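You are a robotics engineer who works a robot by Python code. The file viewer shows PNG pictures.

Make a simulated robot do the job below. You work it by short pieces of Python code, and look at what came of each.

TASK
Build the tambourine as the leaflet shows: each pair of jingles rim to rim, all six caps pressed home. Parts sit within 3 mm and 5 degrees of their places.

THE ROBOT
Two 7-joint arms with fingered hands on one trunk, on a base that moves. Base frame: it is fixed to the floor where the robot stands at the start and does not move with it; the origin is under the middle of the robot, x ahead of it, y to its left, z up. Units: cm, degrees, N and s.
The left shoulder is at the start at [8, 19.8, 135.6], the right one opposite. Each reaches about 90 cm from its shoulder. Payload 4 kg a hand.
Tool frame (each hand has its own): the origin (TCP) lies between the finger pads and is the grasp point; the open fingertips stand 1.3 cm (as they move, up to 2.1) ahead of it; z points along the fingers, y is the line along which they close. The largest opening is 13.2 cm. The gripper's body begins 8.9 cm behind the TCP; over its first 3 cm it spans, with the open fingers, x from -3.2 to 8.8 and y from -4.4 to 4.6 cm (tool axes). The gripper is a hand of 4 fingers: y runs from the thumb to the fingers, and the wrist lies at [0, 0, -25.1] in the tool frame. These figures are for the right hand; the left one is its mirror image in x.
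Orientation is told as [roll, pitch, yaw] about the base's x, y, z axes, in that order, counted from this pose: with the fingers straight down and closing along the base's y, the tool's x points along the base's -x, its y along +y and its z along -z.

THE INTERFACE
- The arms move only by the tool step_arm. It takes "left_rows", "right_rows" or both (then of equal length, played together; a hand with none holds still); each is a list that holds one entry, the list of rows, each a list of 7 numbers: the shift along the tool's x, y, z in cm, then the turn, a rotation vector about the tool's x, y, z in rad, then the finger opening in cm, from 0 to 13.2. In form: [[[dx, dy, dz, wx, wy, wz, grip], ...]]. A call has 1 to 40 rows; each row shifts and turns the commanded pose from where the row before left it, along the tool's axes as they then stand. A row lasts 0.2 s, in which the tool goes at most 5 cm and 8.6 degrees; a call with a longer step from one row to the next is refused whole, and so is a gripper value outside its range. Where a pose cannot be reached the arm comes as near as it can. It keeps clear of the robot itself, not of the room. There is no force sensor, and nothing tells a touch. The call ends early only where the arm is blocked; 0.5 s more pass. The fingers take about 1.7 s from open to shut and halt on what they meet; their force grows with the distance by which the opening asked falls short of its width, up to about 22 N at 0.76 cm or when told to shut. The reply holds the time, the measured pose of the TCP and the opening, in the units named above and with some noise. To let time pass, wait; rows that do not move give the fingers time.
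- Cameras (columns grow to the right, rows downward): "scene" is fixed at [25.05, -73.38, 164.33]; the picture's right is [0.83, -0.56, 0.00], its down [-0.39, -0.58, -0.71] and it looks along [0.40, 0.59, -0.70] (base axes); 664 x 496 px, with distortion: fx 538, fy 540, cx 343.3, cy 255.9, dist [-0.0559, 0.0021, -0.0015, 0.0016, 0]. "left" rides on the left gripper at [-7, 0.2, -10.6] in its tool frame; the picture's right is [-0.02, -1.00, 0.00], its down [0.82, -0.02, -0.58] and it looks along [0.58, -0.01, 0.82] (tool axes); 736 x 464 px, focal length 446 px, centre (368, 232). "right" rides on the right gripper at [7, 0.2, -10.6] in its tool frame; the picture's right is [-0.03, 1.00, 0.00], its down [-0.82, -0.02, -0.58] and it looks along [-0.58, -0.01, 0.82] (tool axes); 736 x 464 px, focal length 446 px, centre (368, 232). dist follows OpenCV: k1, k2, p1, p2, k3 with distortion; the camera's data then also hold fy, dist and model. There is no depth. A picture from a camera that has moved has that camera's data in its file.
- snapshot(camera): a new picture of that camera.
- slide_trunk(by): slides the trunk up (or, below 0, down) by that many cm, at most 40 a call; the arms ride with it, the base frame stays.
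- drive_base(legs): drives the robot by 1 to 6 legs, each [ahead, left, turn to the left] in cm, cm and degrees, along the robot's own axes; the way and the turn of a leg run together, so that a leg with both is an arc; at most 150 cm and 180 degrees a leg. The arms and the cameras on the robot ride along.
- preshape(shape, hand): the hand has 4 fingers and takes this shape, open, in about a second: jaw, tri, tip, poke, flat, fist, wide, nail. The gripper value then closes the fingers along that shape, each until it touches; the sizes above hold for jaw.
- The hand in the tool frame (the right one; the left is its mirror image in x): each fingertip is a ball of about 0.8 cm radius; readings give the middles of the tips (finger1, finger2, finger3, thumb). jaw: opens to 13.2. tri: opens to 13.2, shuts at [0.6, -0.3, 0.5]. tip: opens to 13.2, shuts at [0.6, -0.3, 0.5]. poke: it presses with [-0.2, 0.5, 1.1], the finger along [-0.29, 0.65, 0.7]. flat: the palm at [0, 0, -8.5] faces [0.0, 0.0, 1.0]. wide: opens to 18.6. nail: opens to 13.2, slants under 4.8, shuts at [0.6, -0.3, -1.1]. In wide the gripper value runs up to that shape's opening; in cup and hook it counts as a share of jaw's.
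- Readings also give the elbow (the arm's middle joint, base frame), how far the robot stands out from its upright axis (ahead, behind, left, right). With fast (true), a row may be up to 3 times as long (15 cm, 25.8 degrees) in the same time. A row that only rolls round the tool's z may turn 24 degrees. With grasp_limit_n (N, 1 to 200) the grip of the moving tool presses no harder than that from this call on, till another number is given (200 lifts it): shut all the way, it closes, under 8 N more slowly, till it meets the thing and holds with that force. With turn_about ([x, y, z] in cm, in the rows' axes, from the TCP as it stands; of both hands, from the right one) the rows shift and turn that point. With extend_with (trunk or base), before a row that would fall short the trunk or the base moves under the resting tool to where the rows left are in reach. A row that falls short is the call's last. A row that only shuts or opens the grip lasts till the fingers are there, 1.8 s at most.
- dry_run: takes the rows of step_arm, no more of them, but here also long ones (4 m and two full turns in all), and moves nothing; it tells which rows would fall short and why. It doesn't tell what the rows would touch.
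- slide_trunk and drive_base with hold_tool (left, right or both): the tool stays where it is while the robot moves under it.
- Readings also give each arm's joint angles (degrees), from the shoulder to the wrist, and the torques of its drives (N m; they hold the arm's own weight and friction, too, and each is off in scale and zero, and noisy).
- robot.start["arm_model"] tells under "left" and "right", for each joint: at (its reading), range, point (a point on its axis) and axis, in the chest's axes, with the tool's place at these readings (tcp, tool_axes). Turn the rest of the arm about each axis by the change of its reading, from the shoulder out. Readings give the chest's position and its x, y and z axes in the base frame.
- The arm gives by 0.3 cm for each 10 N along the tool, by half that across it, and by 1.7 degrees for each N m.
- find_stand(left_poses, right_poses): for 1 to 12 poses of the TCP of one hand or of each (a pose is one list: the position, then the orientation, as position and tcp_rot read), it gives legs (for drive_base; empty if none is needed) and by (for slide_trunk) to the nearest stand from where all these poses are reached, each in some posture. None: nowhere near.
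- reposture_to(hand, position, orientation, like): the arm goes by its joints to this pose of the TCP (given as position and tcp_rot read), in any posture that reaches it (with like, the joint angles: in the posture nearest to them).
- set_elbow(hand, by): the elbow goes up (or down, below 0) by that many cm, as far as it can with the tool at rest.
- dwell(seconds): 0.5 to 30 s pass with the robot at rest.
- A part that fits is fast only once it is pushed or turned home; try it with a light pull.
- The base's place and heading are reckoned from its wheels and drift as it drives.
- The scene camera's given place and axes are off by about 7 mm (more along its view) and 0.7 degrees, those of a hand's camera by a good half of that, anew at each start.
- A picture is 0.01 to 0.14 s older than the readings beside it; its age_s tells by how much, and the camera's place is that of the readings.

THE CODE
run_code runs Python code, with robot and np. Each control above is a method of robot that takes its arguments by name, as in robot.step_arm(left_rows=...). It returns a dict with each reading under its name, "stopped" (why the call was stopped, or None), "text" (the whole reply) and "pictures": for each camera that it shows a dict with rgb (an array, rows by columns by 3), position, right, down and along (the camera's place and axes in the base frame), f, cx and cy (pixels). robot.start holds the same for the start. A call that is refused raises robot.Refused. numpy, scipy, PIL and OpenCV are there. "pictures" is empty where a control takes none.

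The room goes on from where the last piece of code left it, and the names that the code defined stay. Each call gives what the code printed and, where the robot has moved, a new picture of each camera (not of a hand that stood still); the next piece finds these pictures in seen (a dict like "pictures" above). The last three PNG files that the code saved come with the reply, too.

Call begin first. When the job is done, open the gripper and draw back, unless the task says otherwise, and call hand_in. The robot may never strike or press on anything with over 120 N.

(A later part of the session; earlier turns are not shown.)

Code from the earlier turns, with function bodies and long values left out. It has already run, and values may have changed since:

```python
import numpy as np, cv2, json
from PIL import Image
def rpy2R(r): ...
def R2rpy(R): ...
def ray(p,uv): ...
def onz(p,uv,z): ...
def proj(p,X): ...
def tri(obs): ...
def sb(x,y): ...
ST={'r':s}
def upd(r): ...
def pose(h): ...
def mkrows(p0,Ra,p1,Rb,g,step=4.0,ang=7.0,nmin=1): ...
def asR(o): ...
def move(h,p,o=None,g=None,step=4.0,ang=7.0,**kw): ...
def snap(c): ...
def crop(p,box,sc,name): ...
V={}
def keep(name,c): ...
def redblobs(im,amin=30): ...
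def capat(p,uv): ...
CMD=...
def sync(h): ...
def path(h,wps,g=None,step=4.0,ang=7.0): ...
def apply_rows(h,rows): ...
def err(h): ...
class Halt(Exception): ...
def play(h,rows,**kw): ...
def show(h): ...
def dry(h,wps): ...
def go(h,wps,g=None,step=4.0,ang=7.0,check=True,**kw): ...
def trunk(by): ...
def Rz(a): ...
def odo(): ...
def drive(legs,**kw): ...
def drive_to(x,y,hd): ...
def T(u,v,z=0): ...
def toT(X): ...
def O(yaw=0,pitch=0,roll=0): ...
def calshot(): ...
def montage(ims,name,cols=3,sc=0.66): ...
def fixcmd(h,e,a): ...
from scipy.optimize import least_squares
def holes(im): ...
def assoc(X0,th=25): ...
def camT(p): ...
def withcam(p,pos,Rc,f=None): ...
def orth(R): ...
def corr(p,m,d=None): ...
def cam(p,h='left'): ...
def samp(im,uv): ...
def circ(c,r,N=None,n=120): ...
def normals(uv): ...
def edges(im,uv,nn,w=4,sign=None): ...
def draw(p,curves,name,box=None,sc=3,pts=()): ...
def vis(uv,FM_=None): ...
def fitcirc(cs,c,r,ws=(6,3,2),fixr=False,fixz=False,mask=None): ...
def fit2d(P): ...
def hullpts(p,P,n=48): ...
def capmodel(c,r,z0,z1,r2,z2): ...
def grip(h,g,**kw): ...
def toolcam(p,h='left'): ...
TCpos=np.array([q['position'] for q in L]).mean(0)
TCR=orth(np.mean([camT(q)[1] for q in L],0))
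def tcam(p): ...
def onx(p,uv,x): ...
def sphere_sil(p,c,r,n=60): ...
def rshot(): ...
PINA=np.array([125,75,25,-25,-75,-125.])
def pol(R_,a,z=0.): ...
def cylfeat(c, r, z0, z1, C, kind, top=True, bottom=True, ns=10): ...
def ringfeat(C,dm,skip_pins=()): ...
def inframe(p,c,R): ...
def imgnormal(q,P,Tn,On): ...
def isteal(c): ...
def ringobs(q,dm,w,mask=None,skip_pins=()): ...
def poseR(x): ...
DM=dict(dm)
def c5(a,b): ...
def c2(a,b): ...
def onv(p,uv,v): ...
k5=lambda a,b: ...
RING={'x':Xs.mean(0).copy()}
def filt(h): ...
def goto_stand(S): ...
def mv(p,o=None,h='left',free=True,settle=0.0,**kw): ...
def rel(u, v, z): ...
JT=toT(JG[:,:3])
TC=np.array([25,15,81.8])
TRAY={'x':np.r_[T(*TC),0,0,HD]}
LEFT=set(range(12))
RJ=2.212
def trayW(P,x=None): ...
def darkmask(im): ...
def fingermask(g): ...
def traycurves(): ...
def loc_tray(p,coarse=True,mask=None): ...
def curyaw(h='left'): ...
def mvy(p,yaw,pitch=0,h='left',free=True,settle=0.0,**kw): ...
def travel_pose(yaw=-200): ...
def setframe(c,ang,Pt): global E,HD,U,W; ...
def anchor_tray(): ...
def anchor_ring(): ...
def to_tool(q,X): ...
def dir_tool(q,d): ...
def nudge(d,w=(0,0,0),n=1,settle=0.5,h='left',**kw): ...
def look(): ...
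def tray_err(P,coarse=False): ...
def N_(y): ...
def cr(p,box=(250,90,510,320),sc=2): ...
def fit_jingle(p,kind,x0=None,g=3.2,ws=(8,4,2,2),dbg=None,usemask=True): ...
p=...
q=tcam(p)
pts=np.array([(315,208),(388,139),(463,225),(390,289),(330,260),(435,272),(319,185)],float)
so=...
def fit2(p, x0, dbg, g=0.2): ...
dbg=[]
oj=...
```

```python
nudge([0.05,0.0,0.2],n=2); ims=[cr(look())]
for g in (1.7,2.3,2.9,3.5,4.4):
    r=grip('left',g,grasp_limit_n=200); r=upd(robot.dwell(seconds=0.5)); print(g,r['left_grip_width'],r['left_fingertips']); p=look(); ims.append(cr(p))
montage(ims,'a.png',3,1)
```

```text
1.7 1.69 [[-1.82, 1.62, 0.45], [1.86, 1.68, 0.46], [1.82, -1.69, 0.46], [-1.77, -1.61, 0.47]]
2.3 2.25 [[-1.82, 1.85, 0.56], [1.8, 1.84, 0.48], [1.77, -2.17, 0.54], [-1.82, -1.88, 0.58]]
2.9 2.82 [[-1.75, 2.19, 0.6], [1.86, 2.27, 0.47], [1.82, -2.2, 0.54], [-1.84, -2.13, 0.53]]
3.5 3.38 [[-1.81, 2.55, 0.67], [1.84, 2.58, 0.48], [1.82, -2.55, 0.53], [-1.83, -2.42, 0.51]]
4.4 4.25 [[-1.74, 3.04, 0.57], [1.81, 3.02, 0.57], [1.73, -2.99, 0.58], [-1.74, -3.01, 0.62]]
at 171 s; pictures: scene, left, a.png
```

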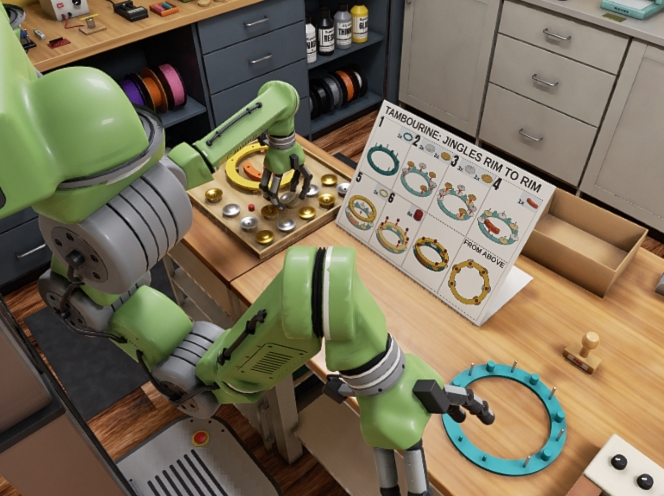

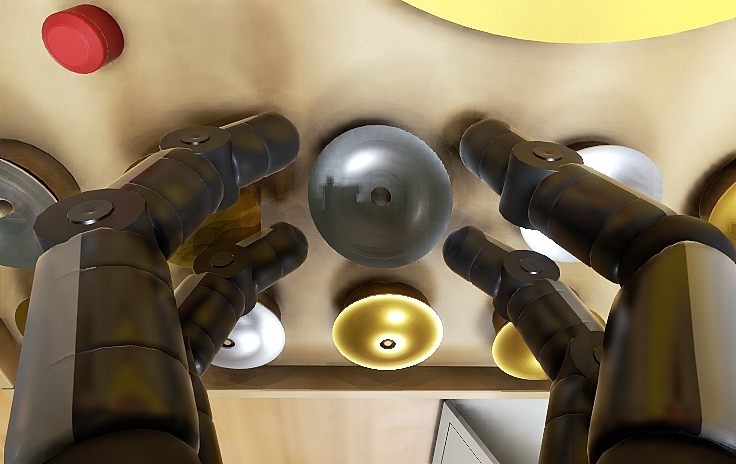

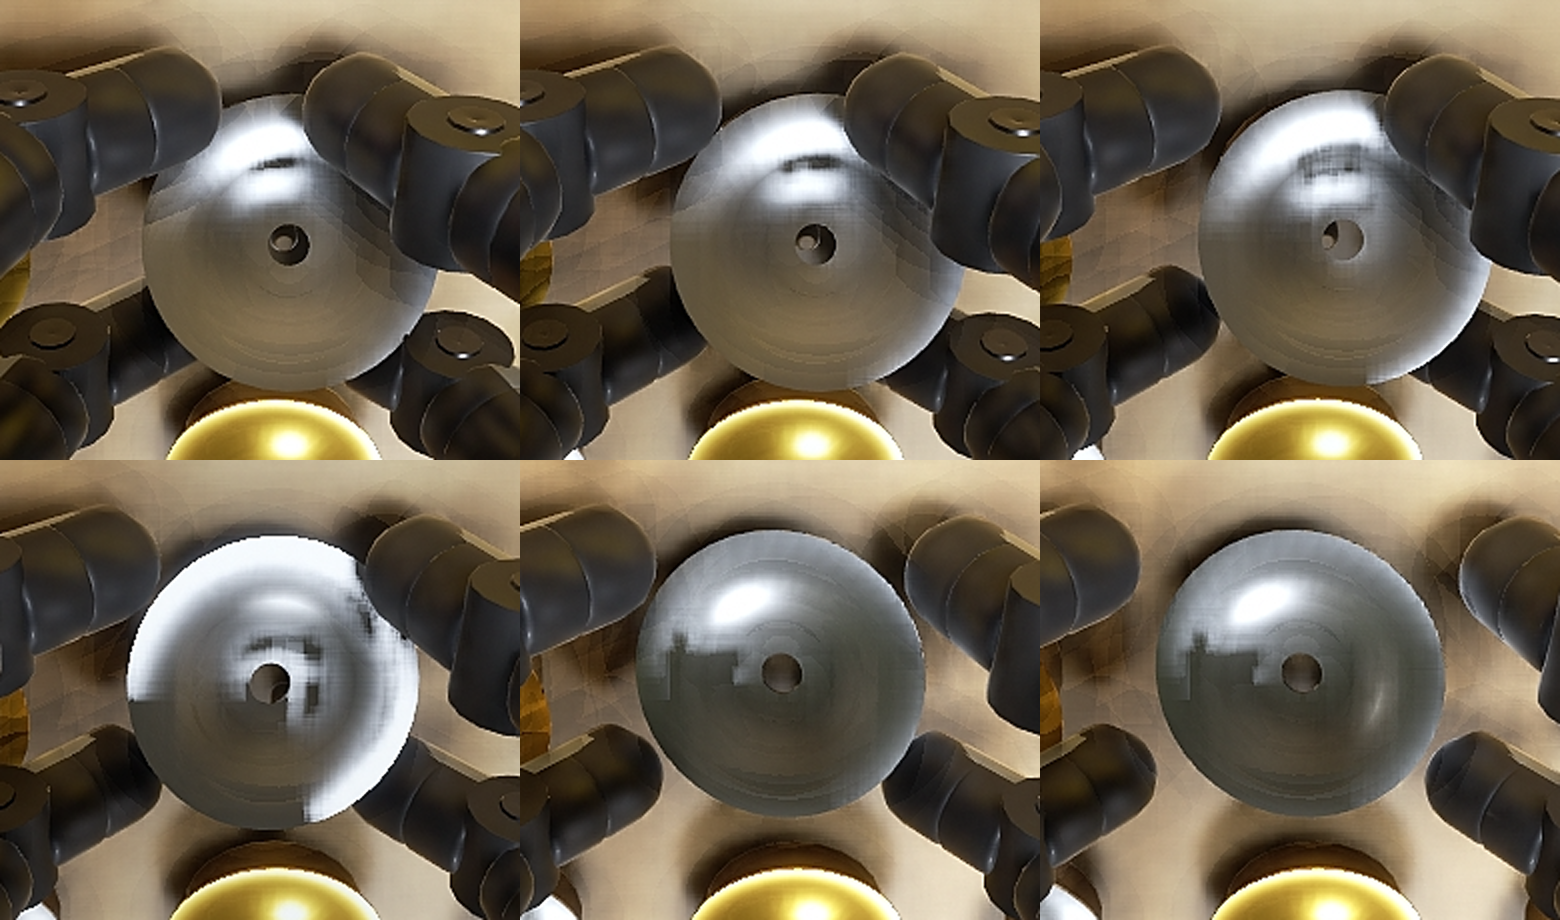

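```python
dbg=[]; t,o=tray_err(JT[4]); p=V['tmp']
for t0 in (15,30,50):
    oj=fit2(p,np.array([0.1,-0.1,0.6,0,t0]),dbg,g=4.4); print(oj)
Image.fromarray(np.hstack(dbg)).save('a.png'); crop(seen['scene'],(255,160,335,230),10,'b.png')
```

```text
tgt in tool [ 0.63 -0.56  0.78] med 0.22 n 197 down [-0. -0.  1.]
{'x': array([-0.1 , -0.02,  0.51, 13.12, 15.65]), 'hole': array([ 0.03, -0.13,  0.97]), 'med': 0.19}
{'x': array([-0.24, -0.15,  0.62, -9.55, 45.14]), 'hole': array([ 0.11, -0.08,  0.96]), 'med': 0.16}
{'x': array([-0.24, -0.15,  0.62, -9.56, 45.18]), 'hole': array([ 0.11, -0.08,  0.96]), 'med': 0.16}
at 171 s; pictures: a.png, b.png
```

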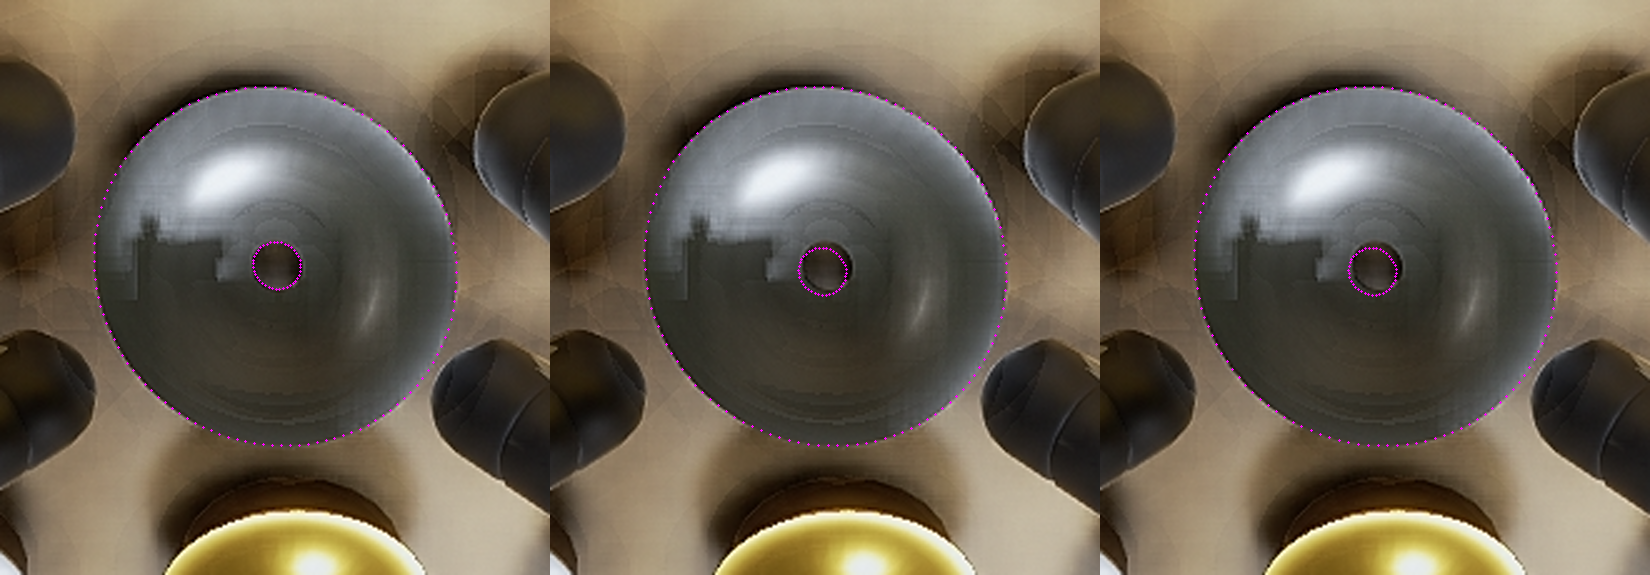

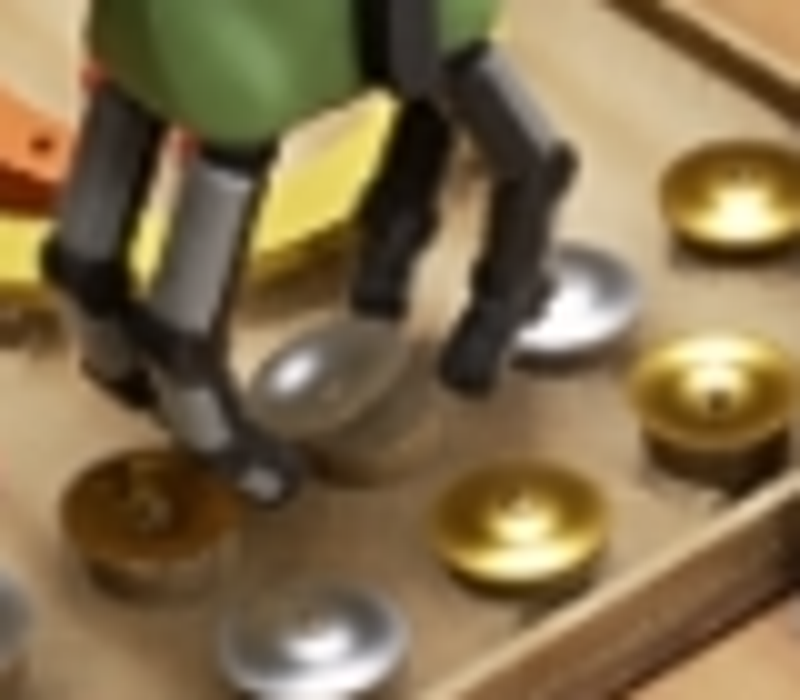

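```python
oj=fit2(p,np.array([0.1,-0.1,0.6,10,15]),[],g=4.4); print(oj)
def from_tool(q,P):
    pos,Rc=camT(q); return pos+Rc@(TCR.T@(np.asarray(P)-TCpos))
def trayM(X):
    c,R=poseR(TRAY['x']); return (np.asarray(X)-c)@R+TC
ODD={'c':trayM(from_tool(o['q'],oj['x'][:3])),'n':poseR(TRAY['x'])[1].T@camT(o['q'])[1]@TCR.T@N_(oj['x'])}; print(ODD)
nudge([0,0,-3],n=3)
j=6
mvy(trayW(JT[j])+[0,0,3.0],-270,settle=0.5); t,o=tray_err(JT[j])
nudge(t-[0,0,0.58],n=3); t,o=tray_err(JT[j])
if np.linalg.norm(t-[0,0,0.58])>0.08: nudge(t-[0,0,0.58]); t,o=tray_err(JT[j])
dbg=[]; oj=fit_jingle(V['tmp'],'c',g=4.4,dbg=dbg); print(oj)
for g in (3.7,3.3):
    r=grip('left',g,grasp_limit_n=2); r=upd(robot.dwell(seconds=0.5)); print(g,r['left_grip_width'],r['left_fingertips']); p=look(); oj=fit_jingle(p,'c',x0=oj['x'],g=g,dbg=dbg); print(oj)
Image.fromarray(np.hstack(dbg)).save('a.png')
```

```text
{'x': array([-0.1 , -0.02,  0.51, 13.09, 15.65]), 'hole': array([ 0.03, -0.13,  0.97]), 'med': 0.19}
{'c': array([24.88, 12.04, 82.37]), 'n': array([ 0.22, -0.27, -0.94])}
  tgt in tool [-0.19  0.1   3.48] med 0.35 n 262 down [0. 0. 1.]
  tgt in tool [-0.02  0.01  0.23] med 0.32 n 252 down [0. 0. 1.]
  tgt in tool [0.02 0.02 0.59] med 0.32 n 260 down [0. 0. 1.]
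{'x': array([0.01, 0.02, 0.58, 0.04, 0.57]), 'hole': array([0.01, 0.02, 1.07]), 'med': 0.13, 'n': 180}
3.7 3.68 [[-1.83, 2.57, 0.5], [1.77, 2.74, 0.48], [1.84, -2.67, 0.49], [-1.81, -2.58, 0.38]]
{'x': array([0.01, 0.02, 0.58, 0.06, 0.48]), 'hole': array([0.01, 0.02, 1.07]), 'med': 0.14, 'n': 175}
3.3 3.24 [[-1.79, 2.43, 0.55], [1.75, 2.48, 0.45], [1.78, -2.52, 0.63], [-1.77, -2.49, 0.48]]
{'x': array([0.01, 0.02, 0.58, 0.04, 0.5 ]), 'hole': array([0.01, 0.02, 1.07]), 'med': 0.15, 'n': 135}
at 179 s; pictures: scene, left, a.png
```

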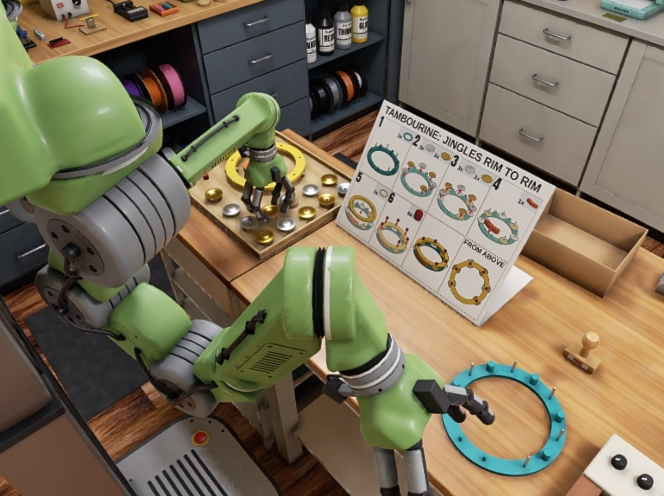

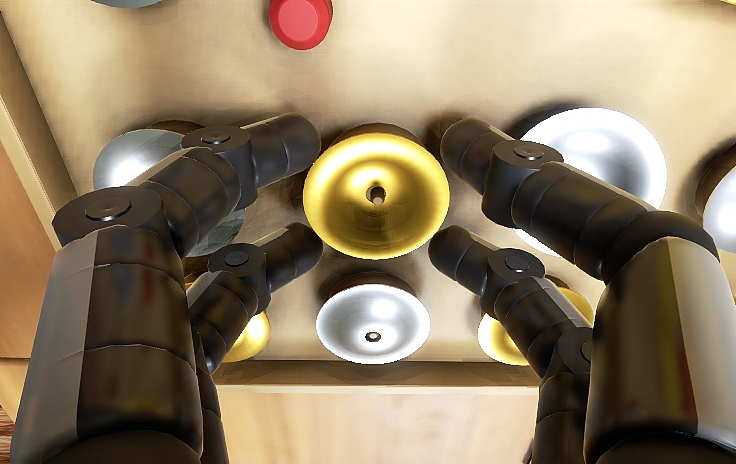

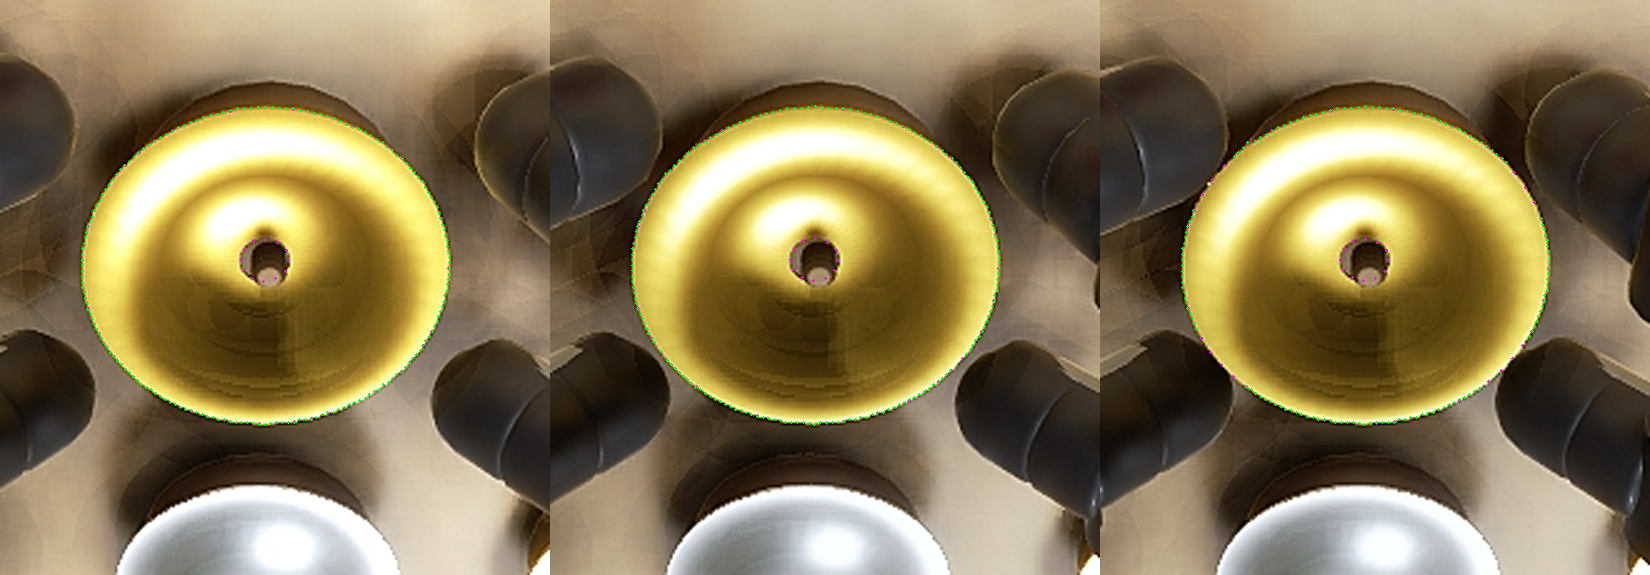

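```python
dbg=[]
r=grip('left',2.95,grasp_limit_n=2); print(r['time_s'],r['left_grip_width'],r['left_fingertips']); p=look(); oj=fit_jingle(p,'c',x0=oj['x'],g=3.0,dbg=dbg); print(oj)
for k in range(2):
    r=upd(robot.dwell(seconds=1.5)); print(r['left_grip_width'],r['left_fingertips']); p=look(); oj=fit_jingle(p,'c',x0=oj['x'],g=3.0,dbg=dbg); print(oj)
Image.fromarray(np.hstack(dbg)).save('a.png')
```

```text
179.6 2.96 [[-1.77, 2.31, 0.5], [1.75, 2.24, 0.53], [1.78, -2.29, 0.49], [-1.81, -2.35, 0.64]]
{'x': array([ 0.03, -0.01,  0.58,  0.02,  0.51]), 'hole': array([ 0.03, -0.01,  1.07]), 'med': 0.15, 'n': 116}
2.93 [[-1.77, 2.31, 0.5], [1.75, 2.24, 0.53], [1.78, -2.29, 0.49], [-1.8, -2.21, 0.56]]
{'x': array([ 0.03, -0.01,  0.58,  0.07,  0.56]), 'hole': array([ 0.03, -0.01,  1.07]), 'med': 0.15, 'n': 116}
2.93 [[-1.77, 2.31, 0.5], [1.75, 2.24, 0.53], [1.78, -2.29, 0.49], [-1.8, -2.21, 0.56]]
{'x': array([ 0.03, -0.01,  0.58,  0.1 ,  0.58]), 'hole': array([ 0.03, -0.01,  1.07]), 'med': 0.15, 'n': 116}
at 183 s; pictures: scene, left, a.png
```

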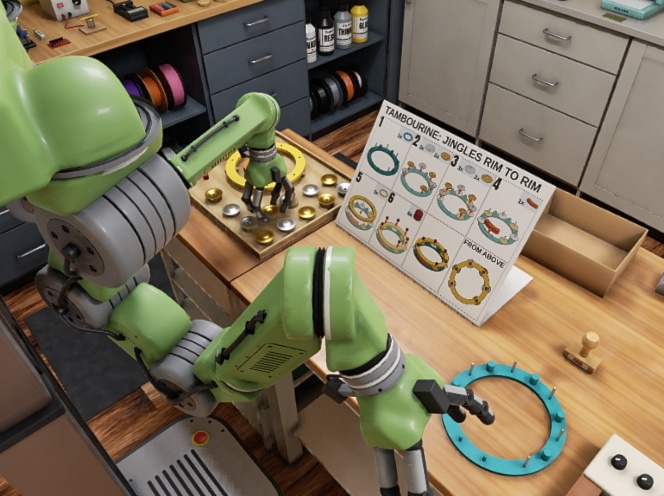

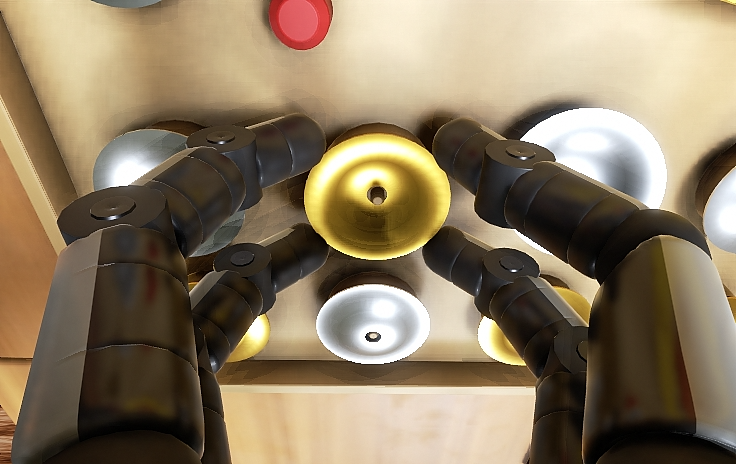

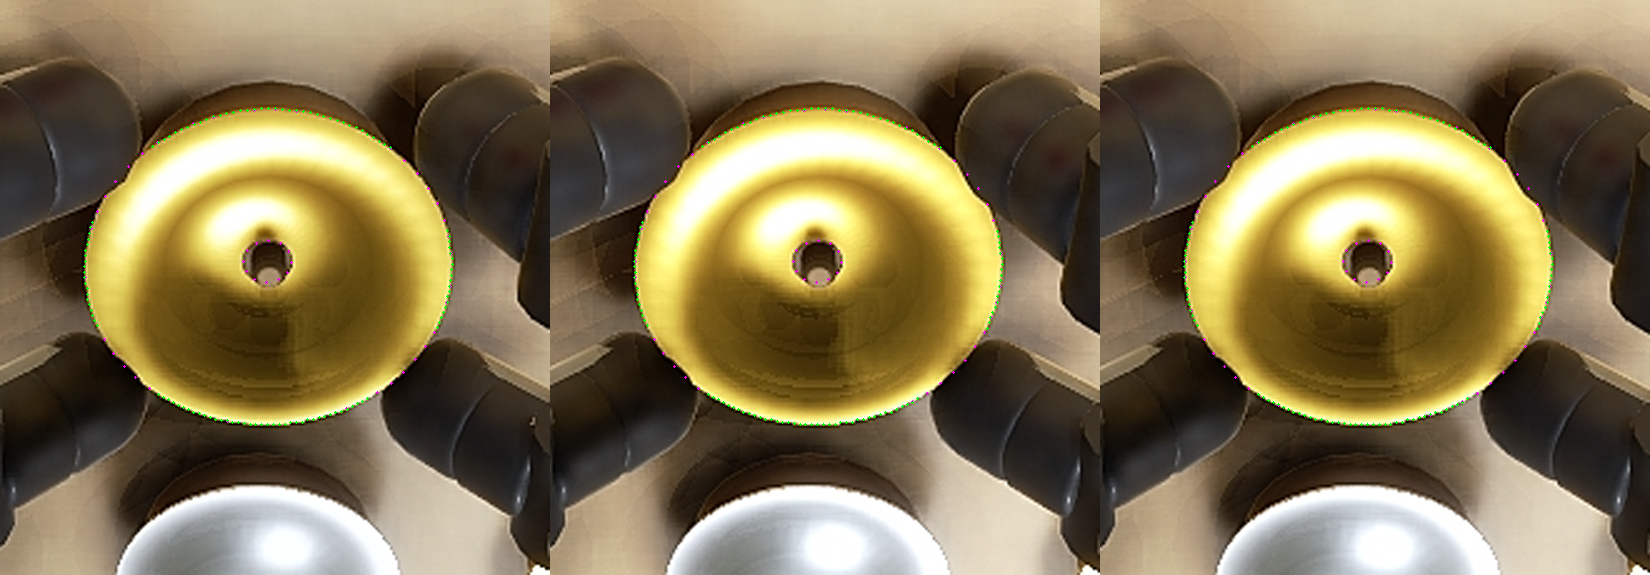

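```python
dbg=[]
nudge([0,0,-0.4],n=2); LEFT.discard(6); t,o=tray_err(JT[6]); oj=fit_jingle(V['tmp'],'c',x0=oj['x'],g=3.0,dbg=dbg); print(oj)
for k in range(2):
    r=upd(robot.dwell(seconds=6)); print(r['left_grip_width'],r['left_fingertips']); p=look(); oj=fit_jingle(p,'c',x0=oj['x'],g=3.0,dbg=dbg); print(oj)
Image.fromarray(np.hstack(dbg)).save('a.png')
```

```text
tgt in tool [ 0.1  -0.18  0.99] med 0.23 n 130 down [0. 0. 1.]
{'x': array([ 0.1 , -0.1 ,  1.  , -0.08,  0.76]), 'hole': array([ 0.1 , -0.1 ,  1.49]), 'med': 0.15, 'n': 126}
2.93 [[-1.77, 2.31, 0.5], [1.75, 2.24, 0.53], [1.78, -2.29, 0.49], [-1.8, -2.21, 0.56]]
{'x': array([ 0.09, -0.1 ,  1.  , -0.07,  0.79]), 'hole': array([ 0.1 , -0.1 ,  1.49]), 'med': 0.15, 'n': 125}
2.93 [[-1.77, 2.31, 0.5], [1.75, 2.24, 0.53], [1.78, -2.29, 0.49], [-1.8, -2.21, 0.56]]
{'x': array([ 0.09, -0.1 ,  1.  , -0.09,  0.77]), 'hole': array([ 0.1 , -0.1 ,  1.49]), 'med': 0.14, 'n': 125}
at 196 s; pictures: scene, left, a.png
```

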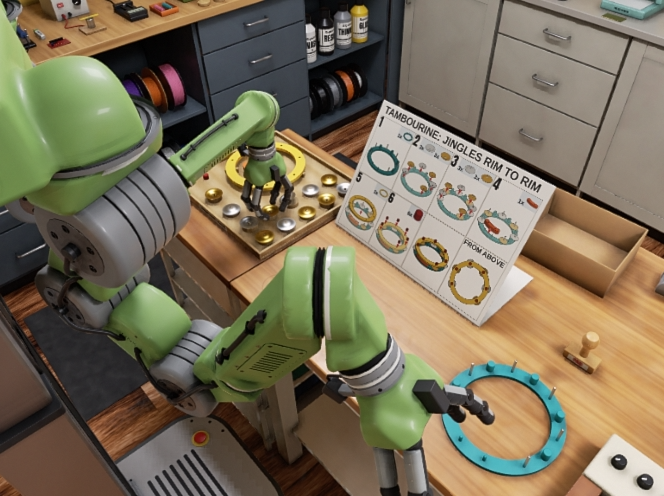

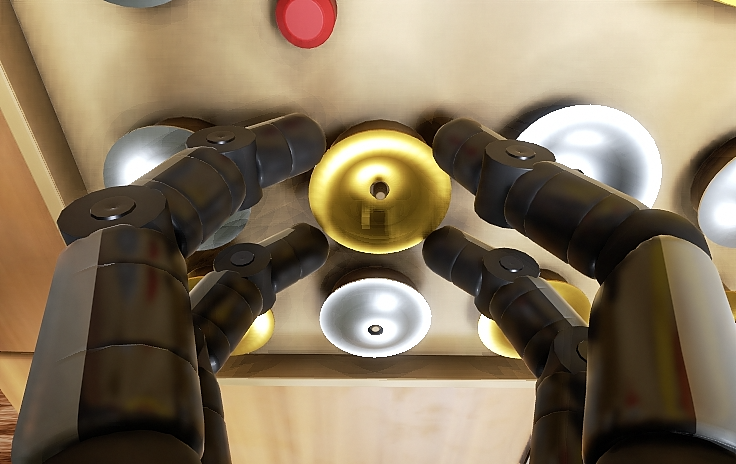

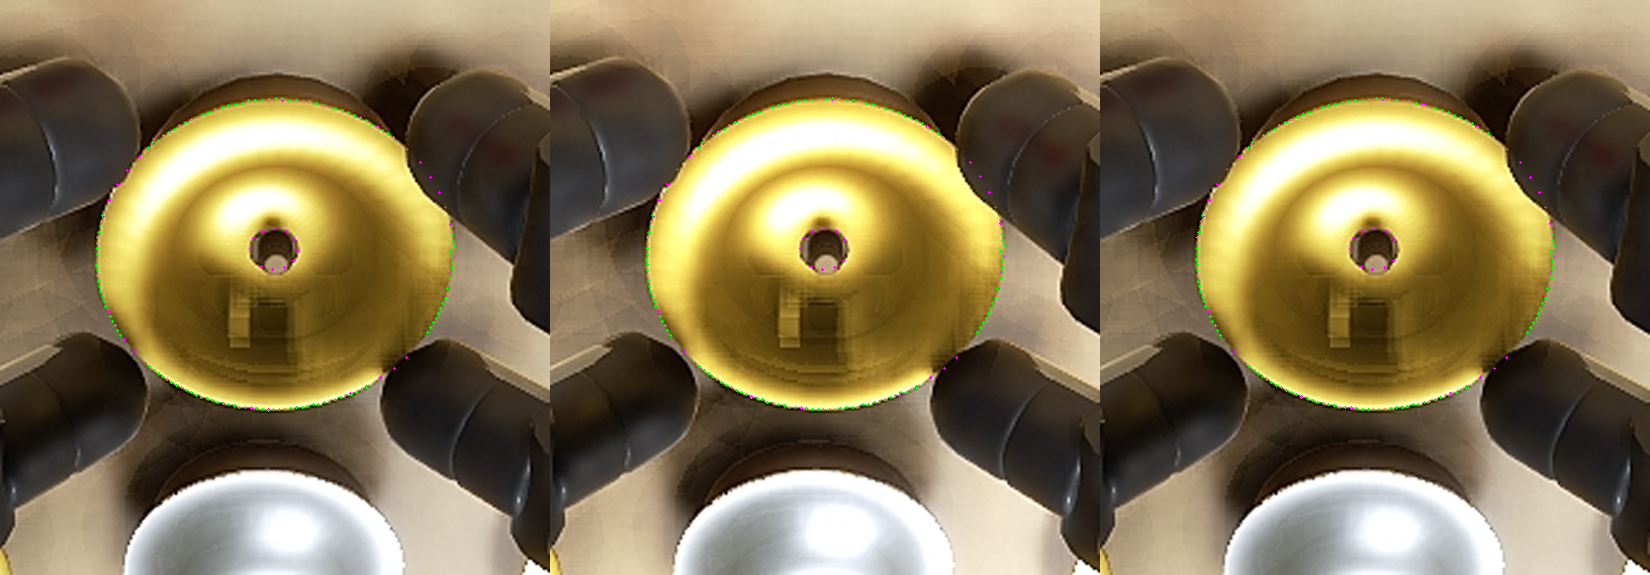

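```python
dbg=[]
grip('left',3.7)
def center_on(kind,zt,x0,g,tol=0.07,it=4):
    for k in range(it):
        oj=fit_jingle(look(),kind,x0=x0,g=g); d=oj['x'][:3]-[0,0,zt]; print('  off',d,oj['med'])
        if np.abs(d).max()<tol or k==it-1: return oj
        nudge(d); x0=np.r_[0,0,zt,oj['x'][3:]]
oj=center_on('c',0.55,oj['x'],3.7)
grip('left',3.2)
r=grip('left',2.6,grasp_limit_n=2); print(r['time_s'],r['left_grip_width'],r['left_fingertips']); p=look(); oj=fit_jingle(p,'c',x0=oj['x'],g=3.0,dbg=dbg); print(oj)
for k in range(2):
    r=upd(robot.dwell(seconds=1.5)); print(r['left_grip_width'],r['left_fingertips']); p=look(); oj=fit_jingle(p,'c',x0=oj['x'],g=3.0,dbg=dbg); print(oj)
Image.fromarray(np.hstack(dbg)).save('a.png')
```

```text
off [ 0.09 -0.1   0.44] 0.15
  off [ 0.04 -0.02 -0.04] 0.14
199.5 2.9 [[-1.91, 2.16, 0.51], [1.82, 2.1, 0.46], [1.85, -2.12, 0.51], [-1.8, -2.16, 0.47]]
{'x': array([ 0.01, -0.07,  0.5 , -0.38,  0.7 ]), 'hole': array([ 0.02, -0.06,  0.99]), 'med': 0.15, 'n': 113}
2.77 [[-1.91, 2.16, 0.51], [1.82, 2.1, 0.46], [1.85, -2.12, 0.51], [-1.8, -2.16, 0.47]]
{'x': array([ 0.01, -0.07,  0.53,  0.07,  0.58]), 'hole': array([ 0.02, -0.07,  1.02]), 'med': 0.14, 'n': 114}
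2.77 [[-1.91, 2.16, 0.51], [1.82, 2.1, 0.46], [1.85, -2.12, 0.51], [-1.8, -2.16, 0.47]]
{'x': array([ 0.01, -0.07,  0.53,  0.08,  0.59]), 'hole': array([ 0.02, -0.07,  1.02]), 'med': 0.14, 'n': 114}
at 203 s; pictures: scene, left, a.png
```

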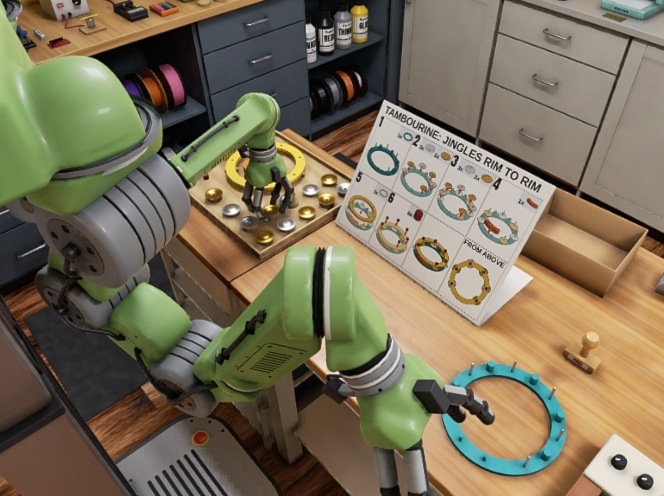

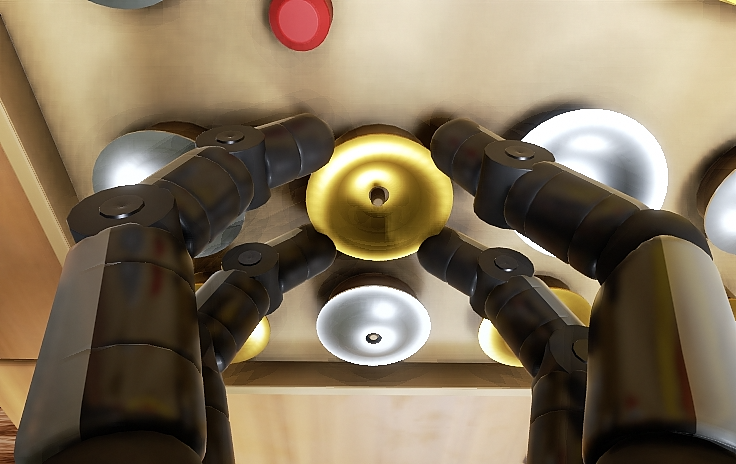

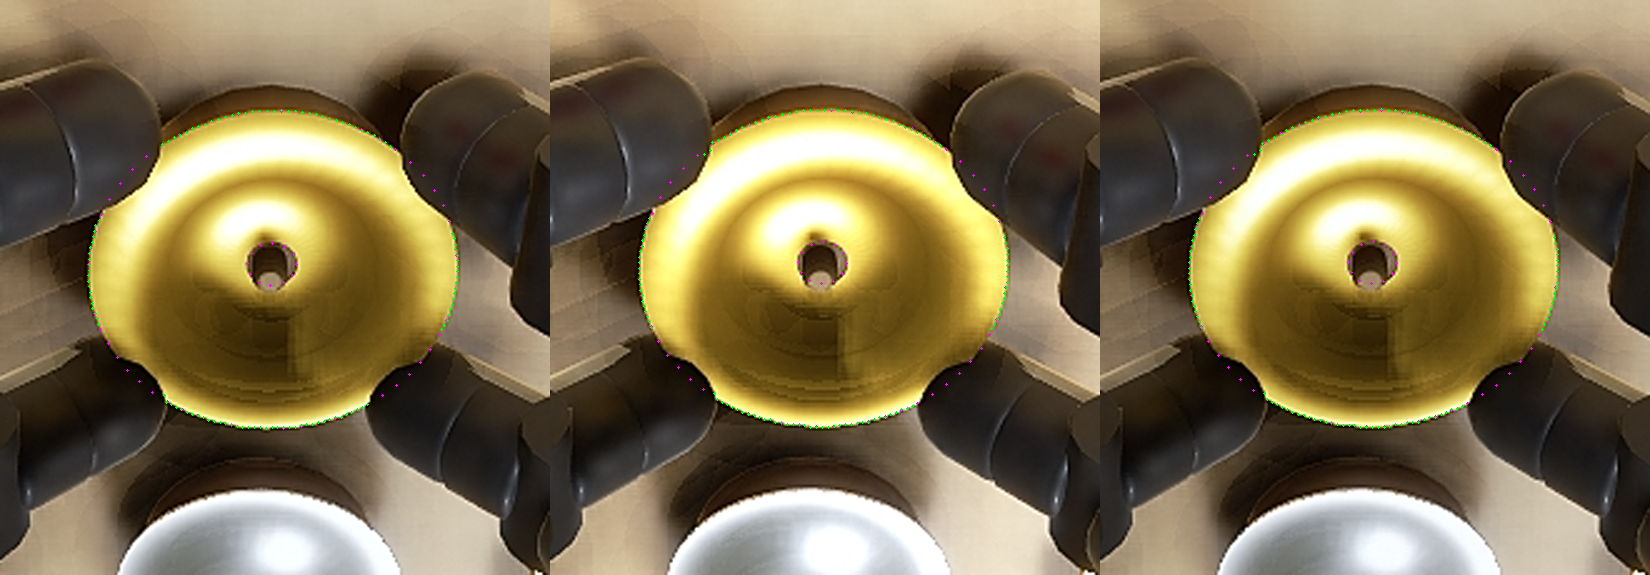

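```python
dbg=[]
nudge([0,0,-0.4],n=2); t,o=tray_err(JT[6]); oj=fit_jingle(V['tmp'],'c',x0=oj['x'],g=2.7,dbg=dbg); print(oj)
for k in range(2):
    r=upd(robot.dwell(seconds=6)); print(r['left_grip_width'],r['left_fingertips']); p=look(); oj=fit_jingle(p,'c',x0=oj['x'],g=2.7,dbg=dbg); print(oj)
Image.fromarray(np.hstack(dbg)).save('a.png')
```

```text
tgt in tool [-0.28  0.    0.91] med 0.86 n 63 down [0. 0. 1.]
{'x': array([ 0.01, -0.07,  0.55,  0.34,  0.56]), 'hole': array([ 0.02, -0.07,  1.04]), 'med': 0.18, 'n': 104}
2.77 [[-1.91, 2.16, 0.51], [1.82, 2.1, 0.46], [1.85, -2.12, 0.51], [-1.8, -2.16, 0.47]]
{'x': array([ 0.01, -0.07,  0.55,  0.35,  0.53]), 'hole': array([ 0.02, -0.07,  1.04]), 'med': 0.17, 'n': 104}
2.77 [[-1.91, 2.16, 0.51], [1.82, 2.1, 0.46], [1.85, -2.12, 0.51], [-1.8, -2.12, 0.53]]
{'x': array([ 0.02, -0.06,  0.55,  0.59,  0.57]), 'hole': array([ 0.02, -0.07,  1.04]), 'med': 0.17, 'n': 105}
at 216 s; pictures: scene, left, a.png
```

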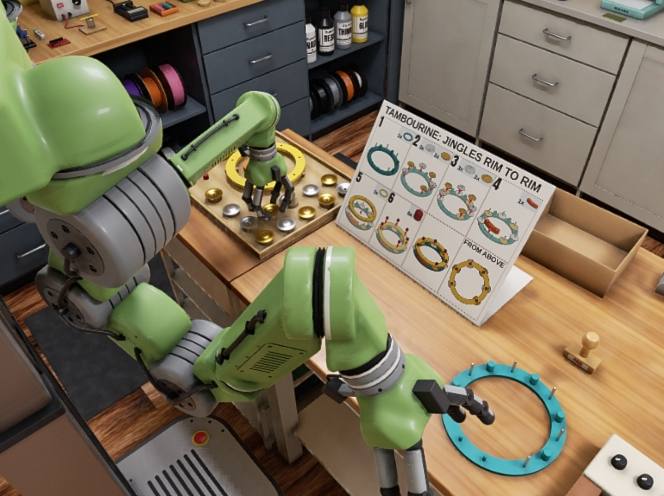

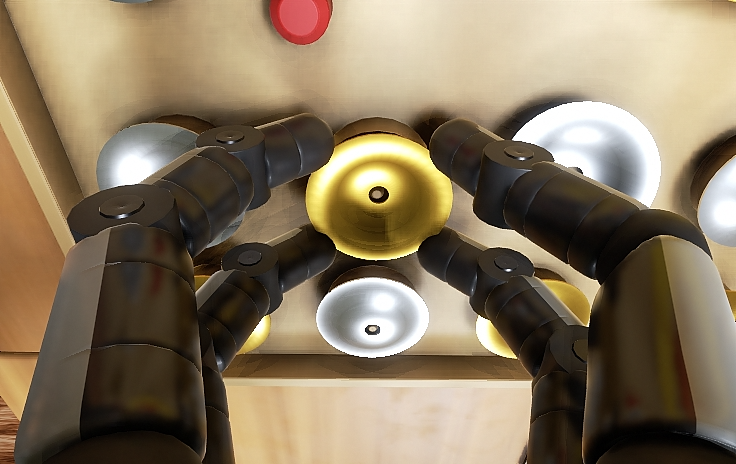

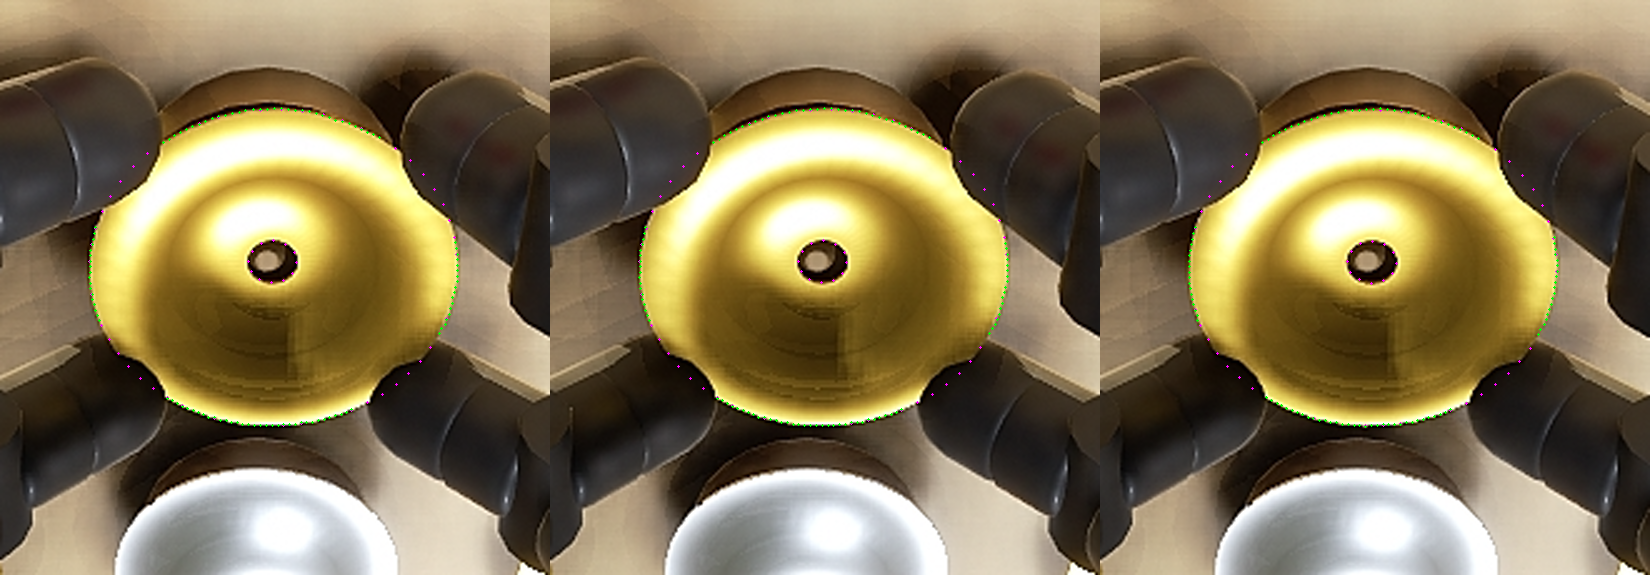

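```python
def inhand(kind,x0,dbg=None):
    o=fit_jingle(look(),kind,x0=x0,g=2.7,dbg=dbg,ws=(5,3,2)); print('  in hand',o['x'],'med',o['med'],'n',o['n'],'w',ST['r']['left_grip_width']); return o
dbg=[]
nudge([0,0,-1.2],n=4); oj=inhand('c',oj['x'],dbg)
go('left',[(CMD['left'][0]+[0,0,6],None)],step=1.0); oj=inhand('c',oj['x'],dbg)
def travel_pose(yaw=-200,**kw): mvy(rel(55,3,92),yaw,**kw)
mvy(rel(55,10,90),-220,step=2.5,ang=6); oj=inhand('c',oj['x'],dbg); show('left')
Image.fromarray(np.hstack(dbg)).save('a.png')
```

```text
in hand [ 0.02 -0.07  0.56  0.03  0.57] med 0.19 n 103 w 2.77
  in hand [-0.   -0.08  0.51 -0.76  0.87] med 0.18 n 102 w 2.83
  in hand [ 0.02 -0.07  0.56 -0.12  0.86] med 0.15 n 104 w 2.83
left [70.66, 12.25, 89.94] [0.1, 0.0, 149.2] err [ 0.06 -0.01 -0.05] [-0.06  0.04 -0.12] grip 2.83 j [-11.7, 1.7, 67.2, 37.3, 50.5, -135.0, -67.7] t 221.3
at 221 s; pictures: scene, left, a.png
```

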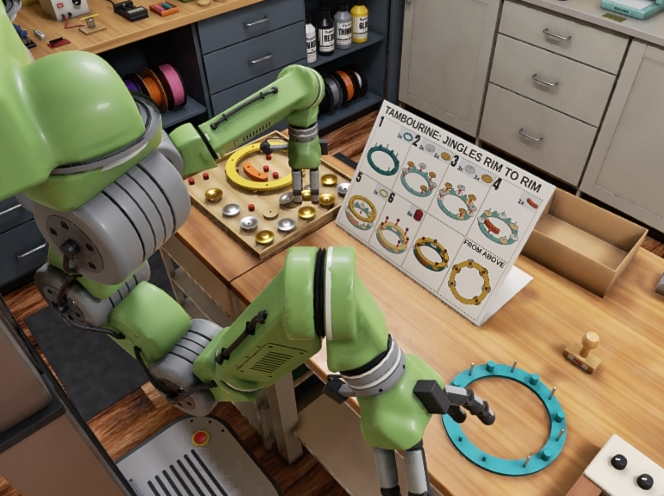

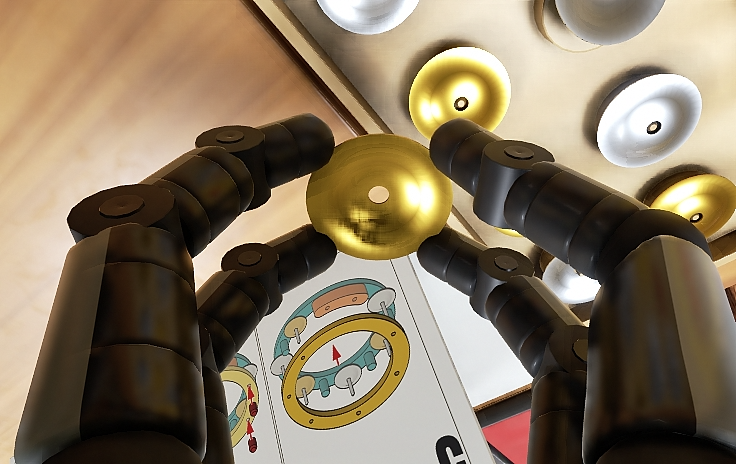

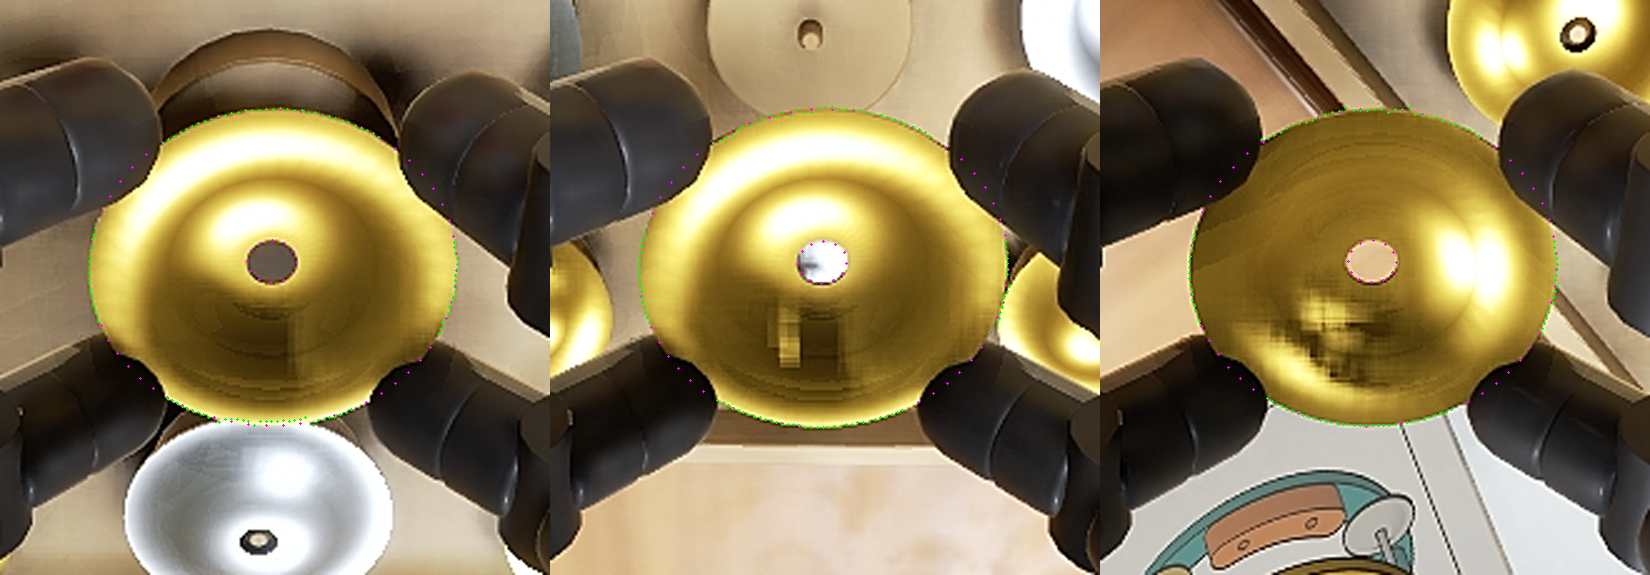

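```python
def ringW(P,x=None):
    c,R=poseR(RING['x'] if x is None else x); return c+np.asarray(P)@R.T
def pinW(i,z): return ringW(pol(9.24,PINA[i],z))
PLACED={}
def heldmask(g,held=True):
    M=fingermask(g)
    if held:
        q=tcam(V['jaw3.2']); cv2.fillConvexPoly(M,cv2.convexHull(proj(q,np.vstack([circ([0,0,0.55],2.4),circ([0,0,0.0],1.5)])).astype(np.int32)),1)
    return M
def loc_ring(p,coarse=False,mask=None,dbg=None,ws=(6,3,2,2),hidden=None):
    q=cam(p); im=p['rgb']; x=RING['x'].copy(); x[2]=80.7; x[3:5]=0
    mask=heldmask(2.7) if mask is None else mask
    if coarse:
        tl=isteal(im.astype(float)).astype(float); a=np.arange(0,360,2.)
        Pin=np.vstack([pol(r_,a) for r_ in(8.2,8.7,9.8,10.3)]); Pout=np.vstack([pol(r_,a,-0.3) for r_ in(7.3,7.7,10.8,11.2)]); best=(-1e9,None)
        def sc(P,y):
            uv=proj(q,ringW(P,y)); u=uv[:,0].round().astype(int); v=uv[:,1].round().astype(int); ok=(u>=0)&(u<736)&(v>=0)&(v<464)&(((ringW(P,y)-q['position'])@q['along'])>3); return tl[v[ok],u[ok]].sum()
        for dx in np.arange(-3,3.01,0.12):
            for dy in np.arange(-3,3.01,0.12):
                y=x+[dx,dy,0,0,0,0]; s_=sc(Pin,y)-sc(Pout,y)
                if s_>best[0]: best=(s_,y)
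        x=best[1]; ws=(10,8)+tuple(ws)
    xp=x.copy()
    for w in ws:
        qq=inframe(q,*poseR(x)); M=mask.copy()
        for i in PLACED: cv2.fillConvexPoly(M,cv2.convexHull(np.clip(proj(qq,np.vstack([circ(pol(9.24,PINA[i],0.55),2.3),circ(pol(9.24,PINA[i],1.1),1.0)])),-3000,3000).astype(np.int32)),1) if ((pol(9.24,PINA[i],0.55)-qq['position'])@qq['along'])>5 else None
        if hidden is not None: hidden(qq,M)
        P,e,nn,ok,K=ringobs(qq,DM,w,M)
        def f(y): return np.r_[((proj(inframe(q,*poseR(y)),P[ok])-e[ok])*nn[ok]).sum(1),(y[2]-80.7)/0.1,y[3]/0.05,y[4]/0.05,(y[:2]-xp[:2])/1.0,(y[5]-xp[5])/(2 if coarse else 0.15)]
        so=least_squares(f,x,loss='soft_l1',f_scale=0.4); x=so.x
    d=x-RING['x']; RING['x']=x; C=np.linalg.inv(so.jac.T@so.jac)
    if dbg is not None:
        qq=inframe(q,*poseR(x)); dbg.append(draw(qq,[P[((P-qq['position'])@qq['along'])>3]]+[circ(pol(9.24,a_,3.42),0.14,n=10) for a_ in PINA],None,sc=2,pts=e[ok]))
    return dict(d=np.round(d,2),med=round(float(np.median(abs(so.fun))),2),n=int(ok.sum()),nk=int((ok&(K>0)).sum()),q=q,C=C)
def pr(o): print({k:v for k,v in o.items() if k not in('q','C')})
goto_stand(T(-32,-53)); dbg=[]; oj=inhand('c',oj['x'])
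mvy(ringW([-3,2,9]),-180,step=2.5,settle=0.6); p=look(); o=loc_ring(p,True,dbg=dbg); pr(o); anchor_ring()
Image.fromarray(dbg[0]).save('a.png'); show('left')
```

```text
in hand [ 0.01 -0.07  0.56  0.4   1.03] med 0.13 n 104 w 2.83
{'d': array([-0.19, -0.61, -0.06, -0.01,  0.01, -0.24]), 'med': 0.11, 'n': 278, 'nk': 126}
left [69.79, -45.74, 89.78] [0.1, 0.1, -170.7] err [-0.01  0.13  0.04] [-0.04 -0.06 -0.03] grip 2.83 j [-28.0, -17.7, 86.8, 35.2, 47.9, -131.3, -13.6] t 227.4
at 227 s; pictures: scene, right, left, a.png
```

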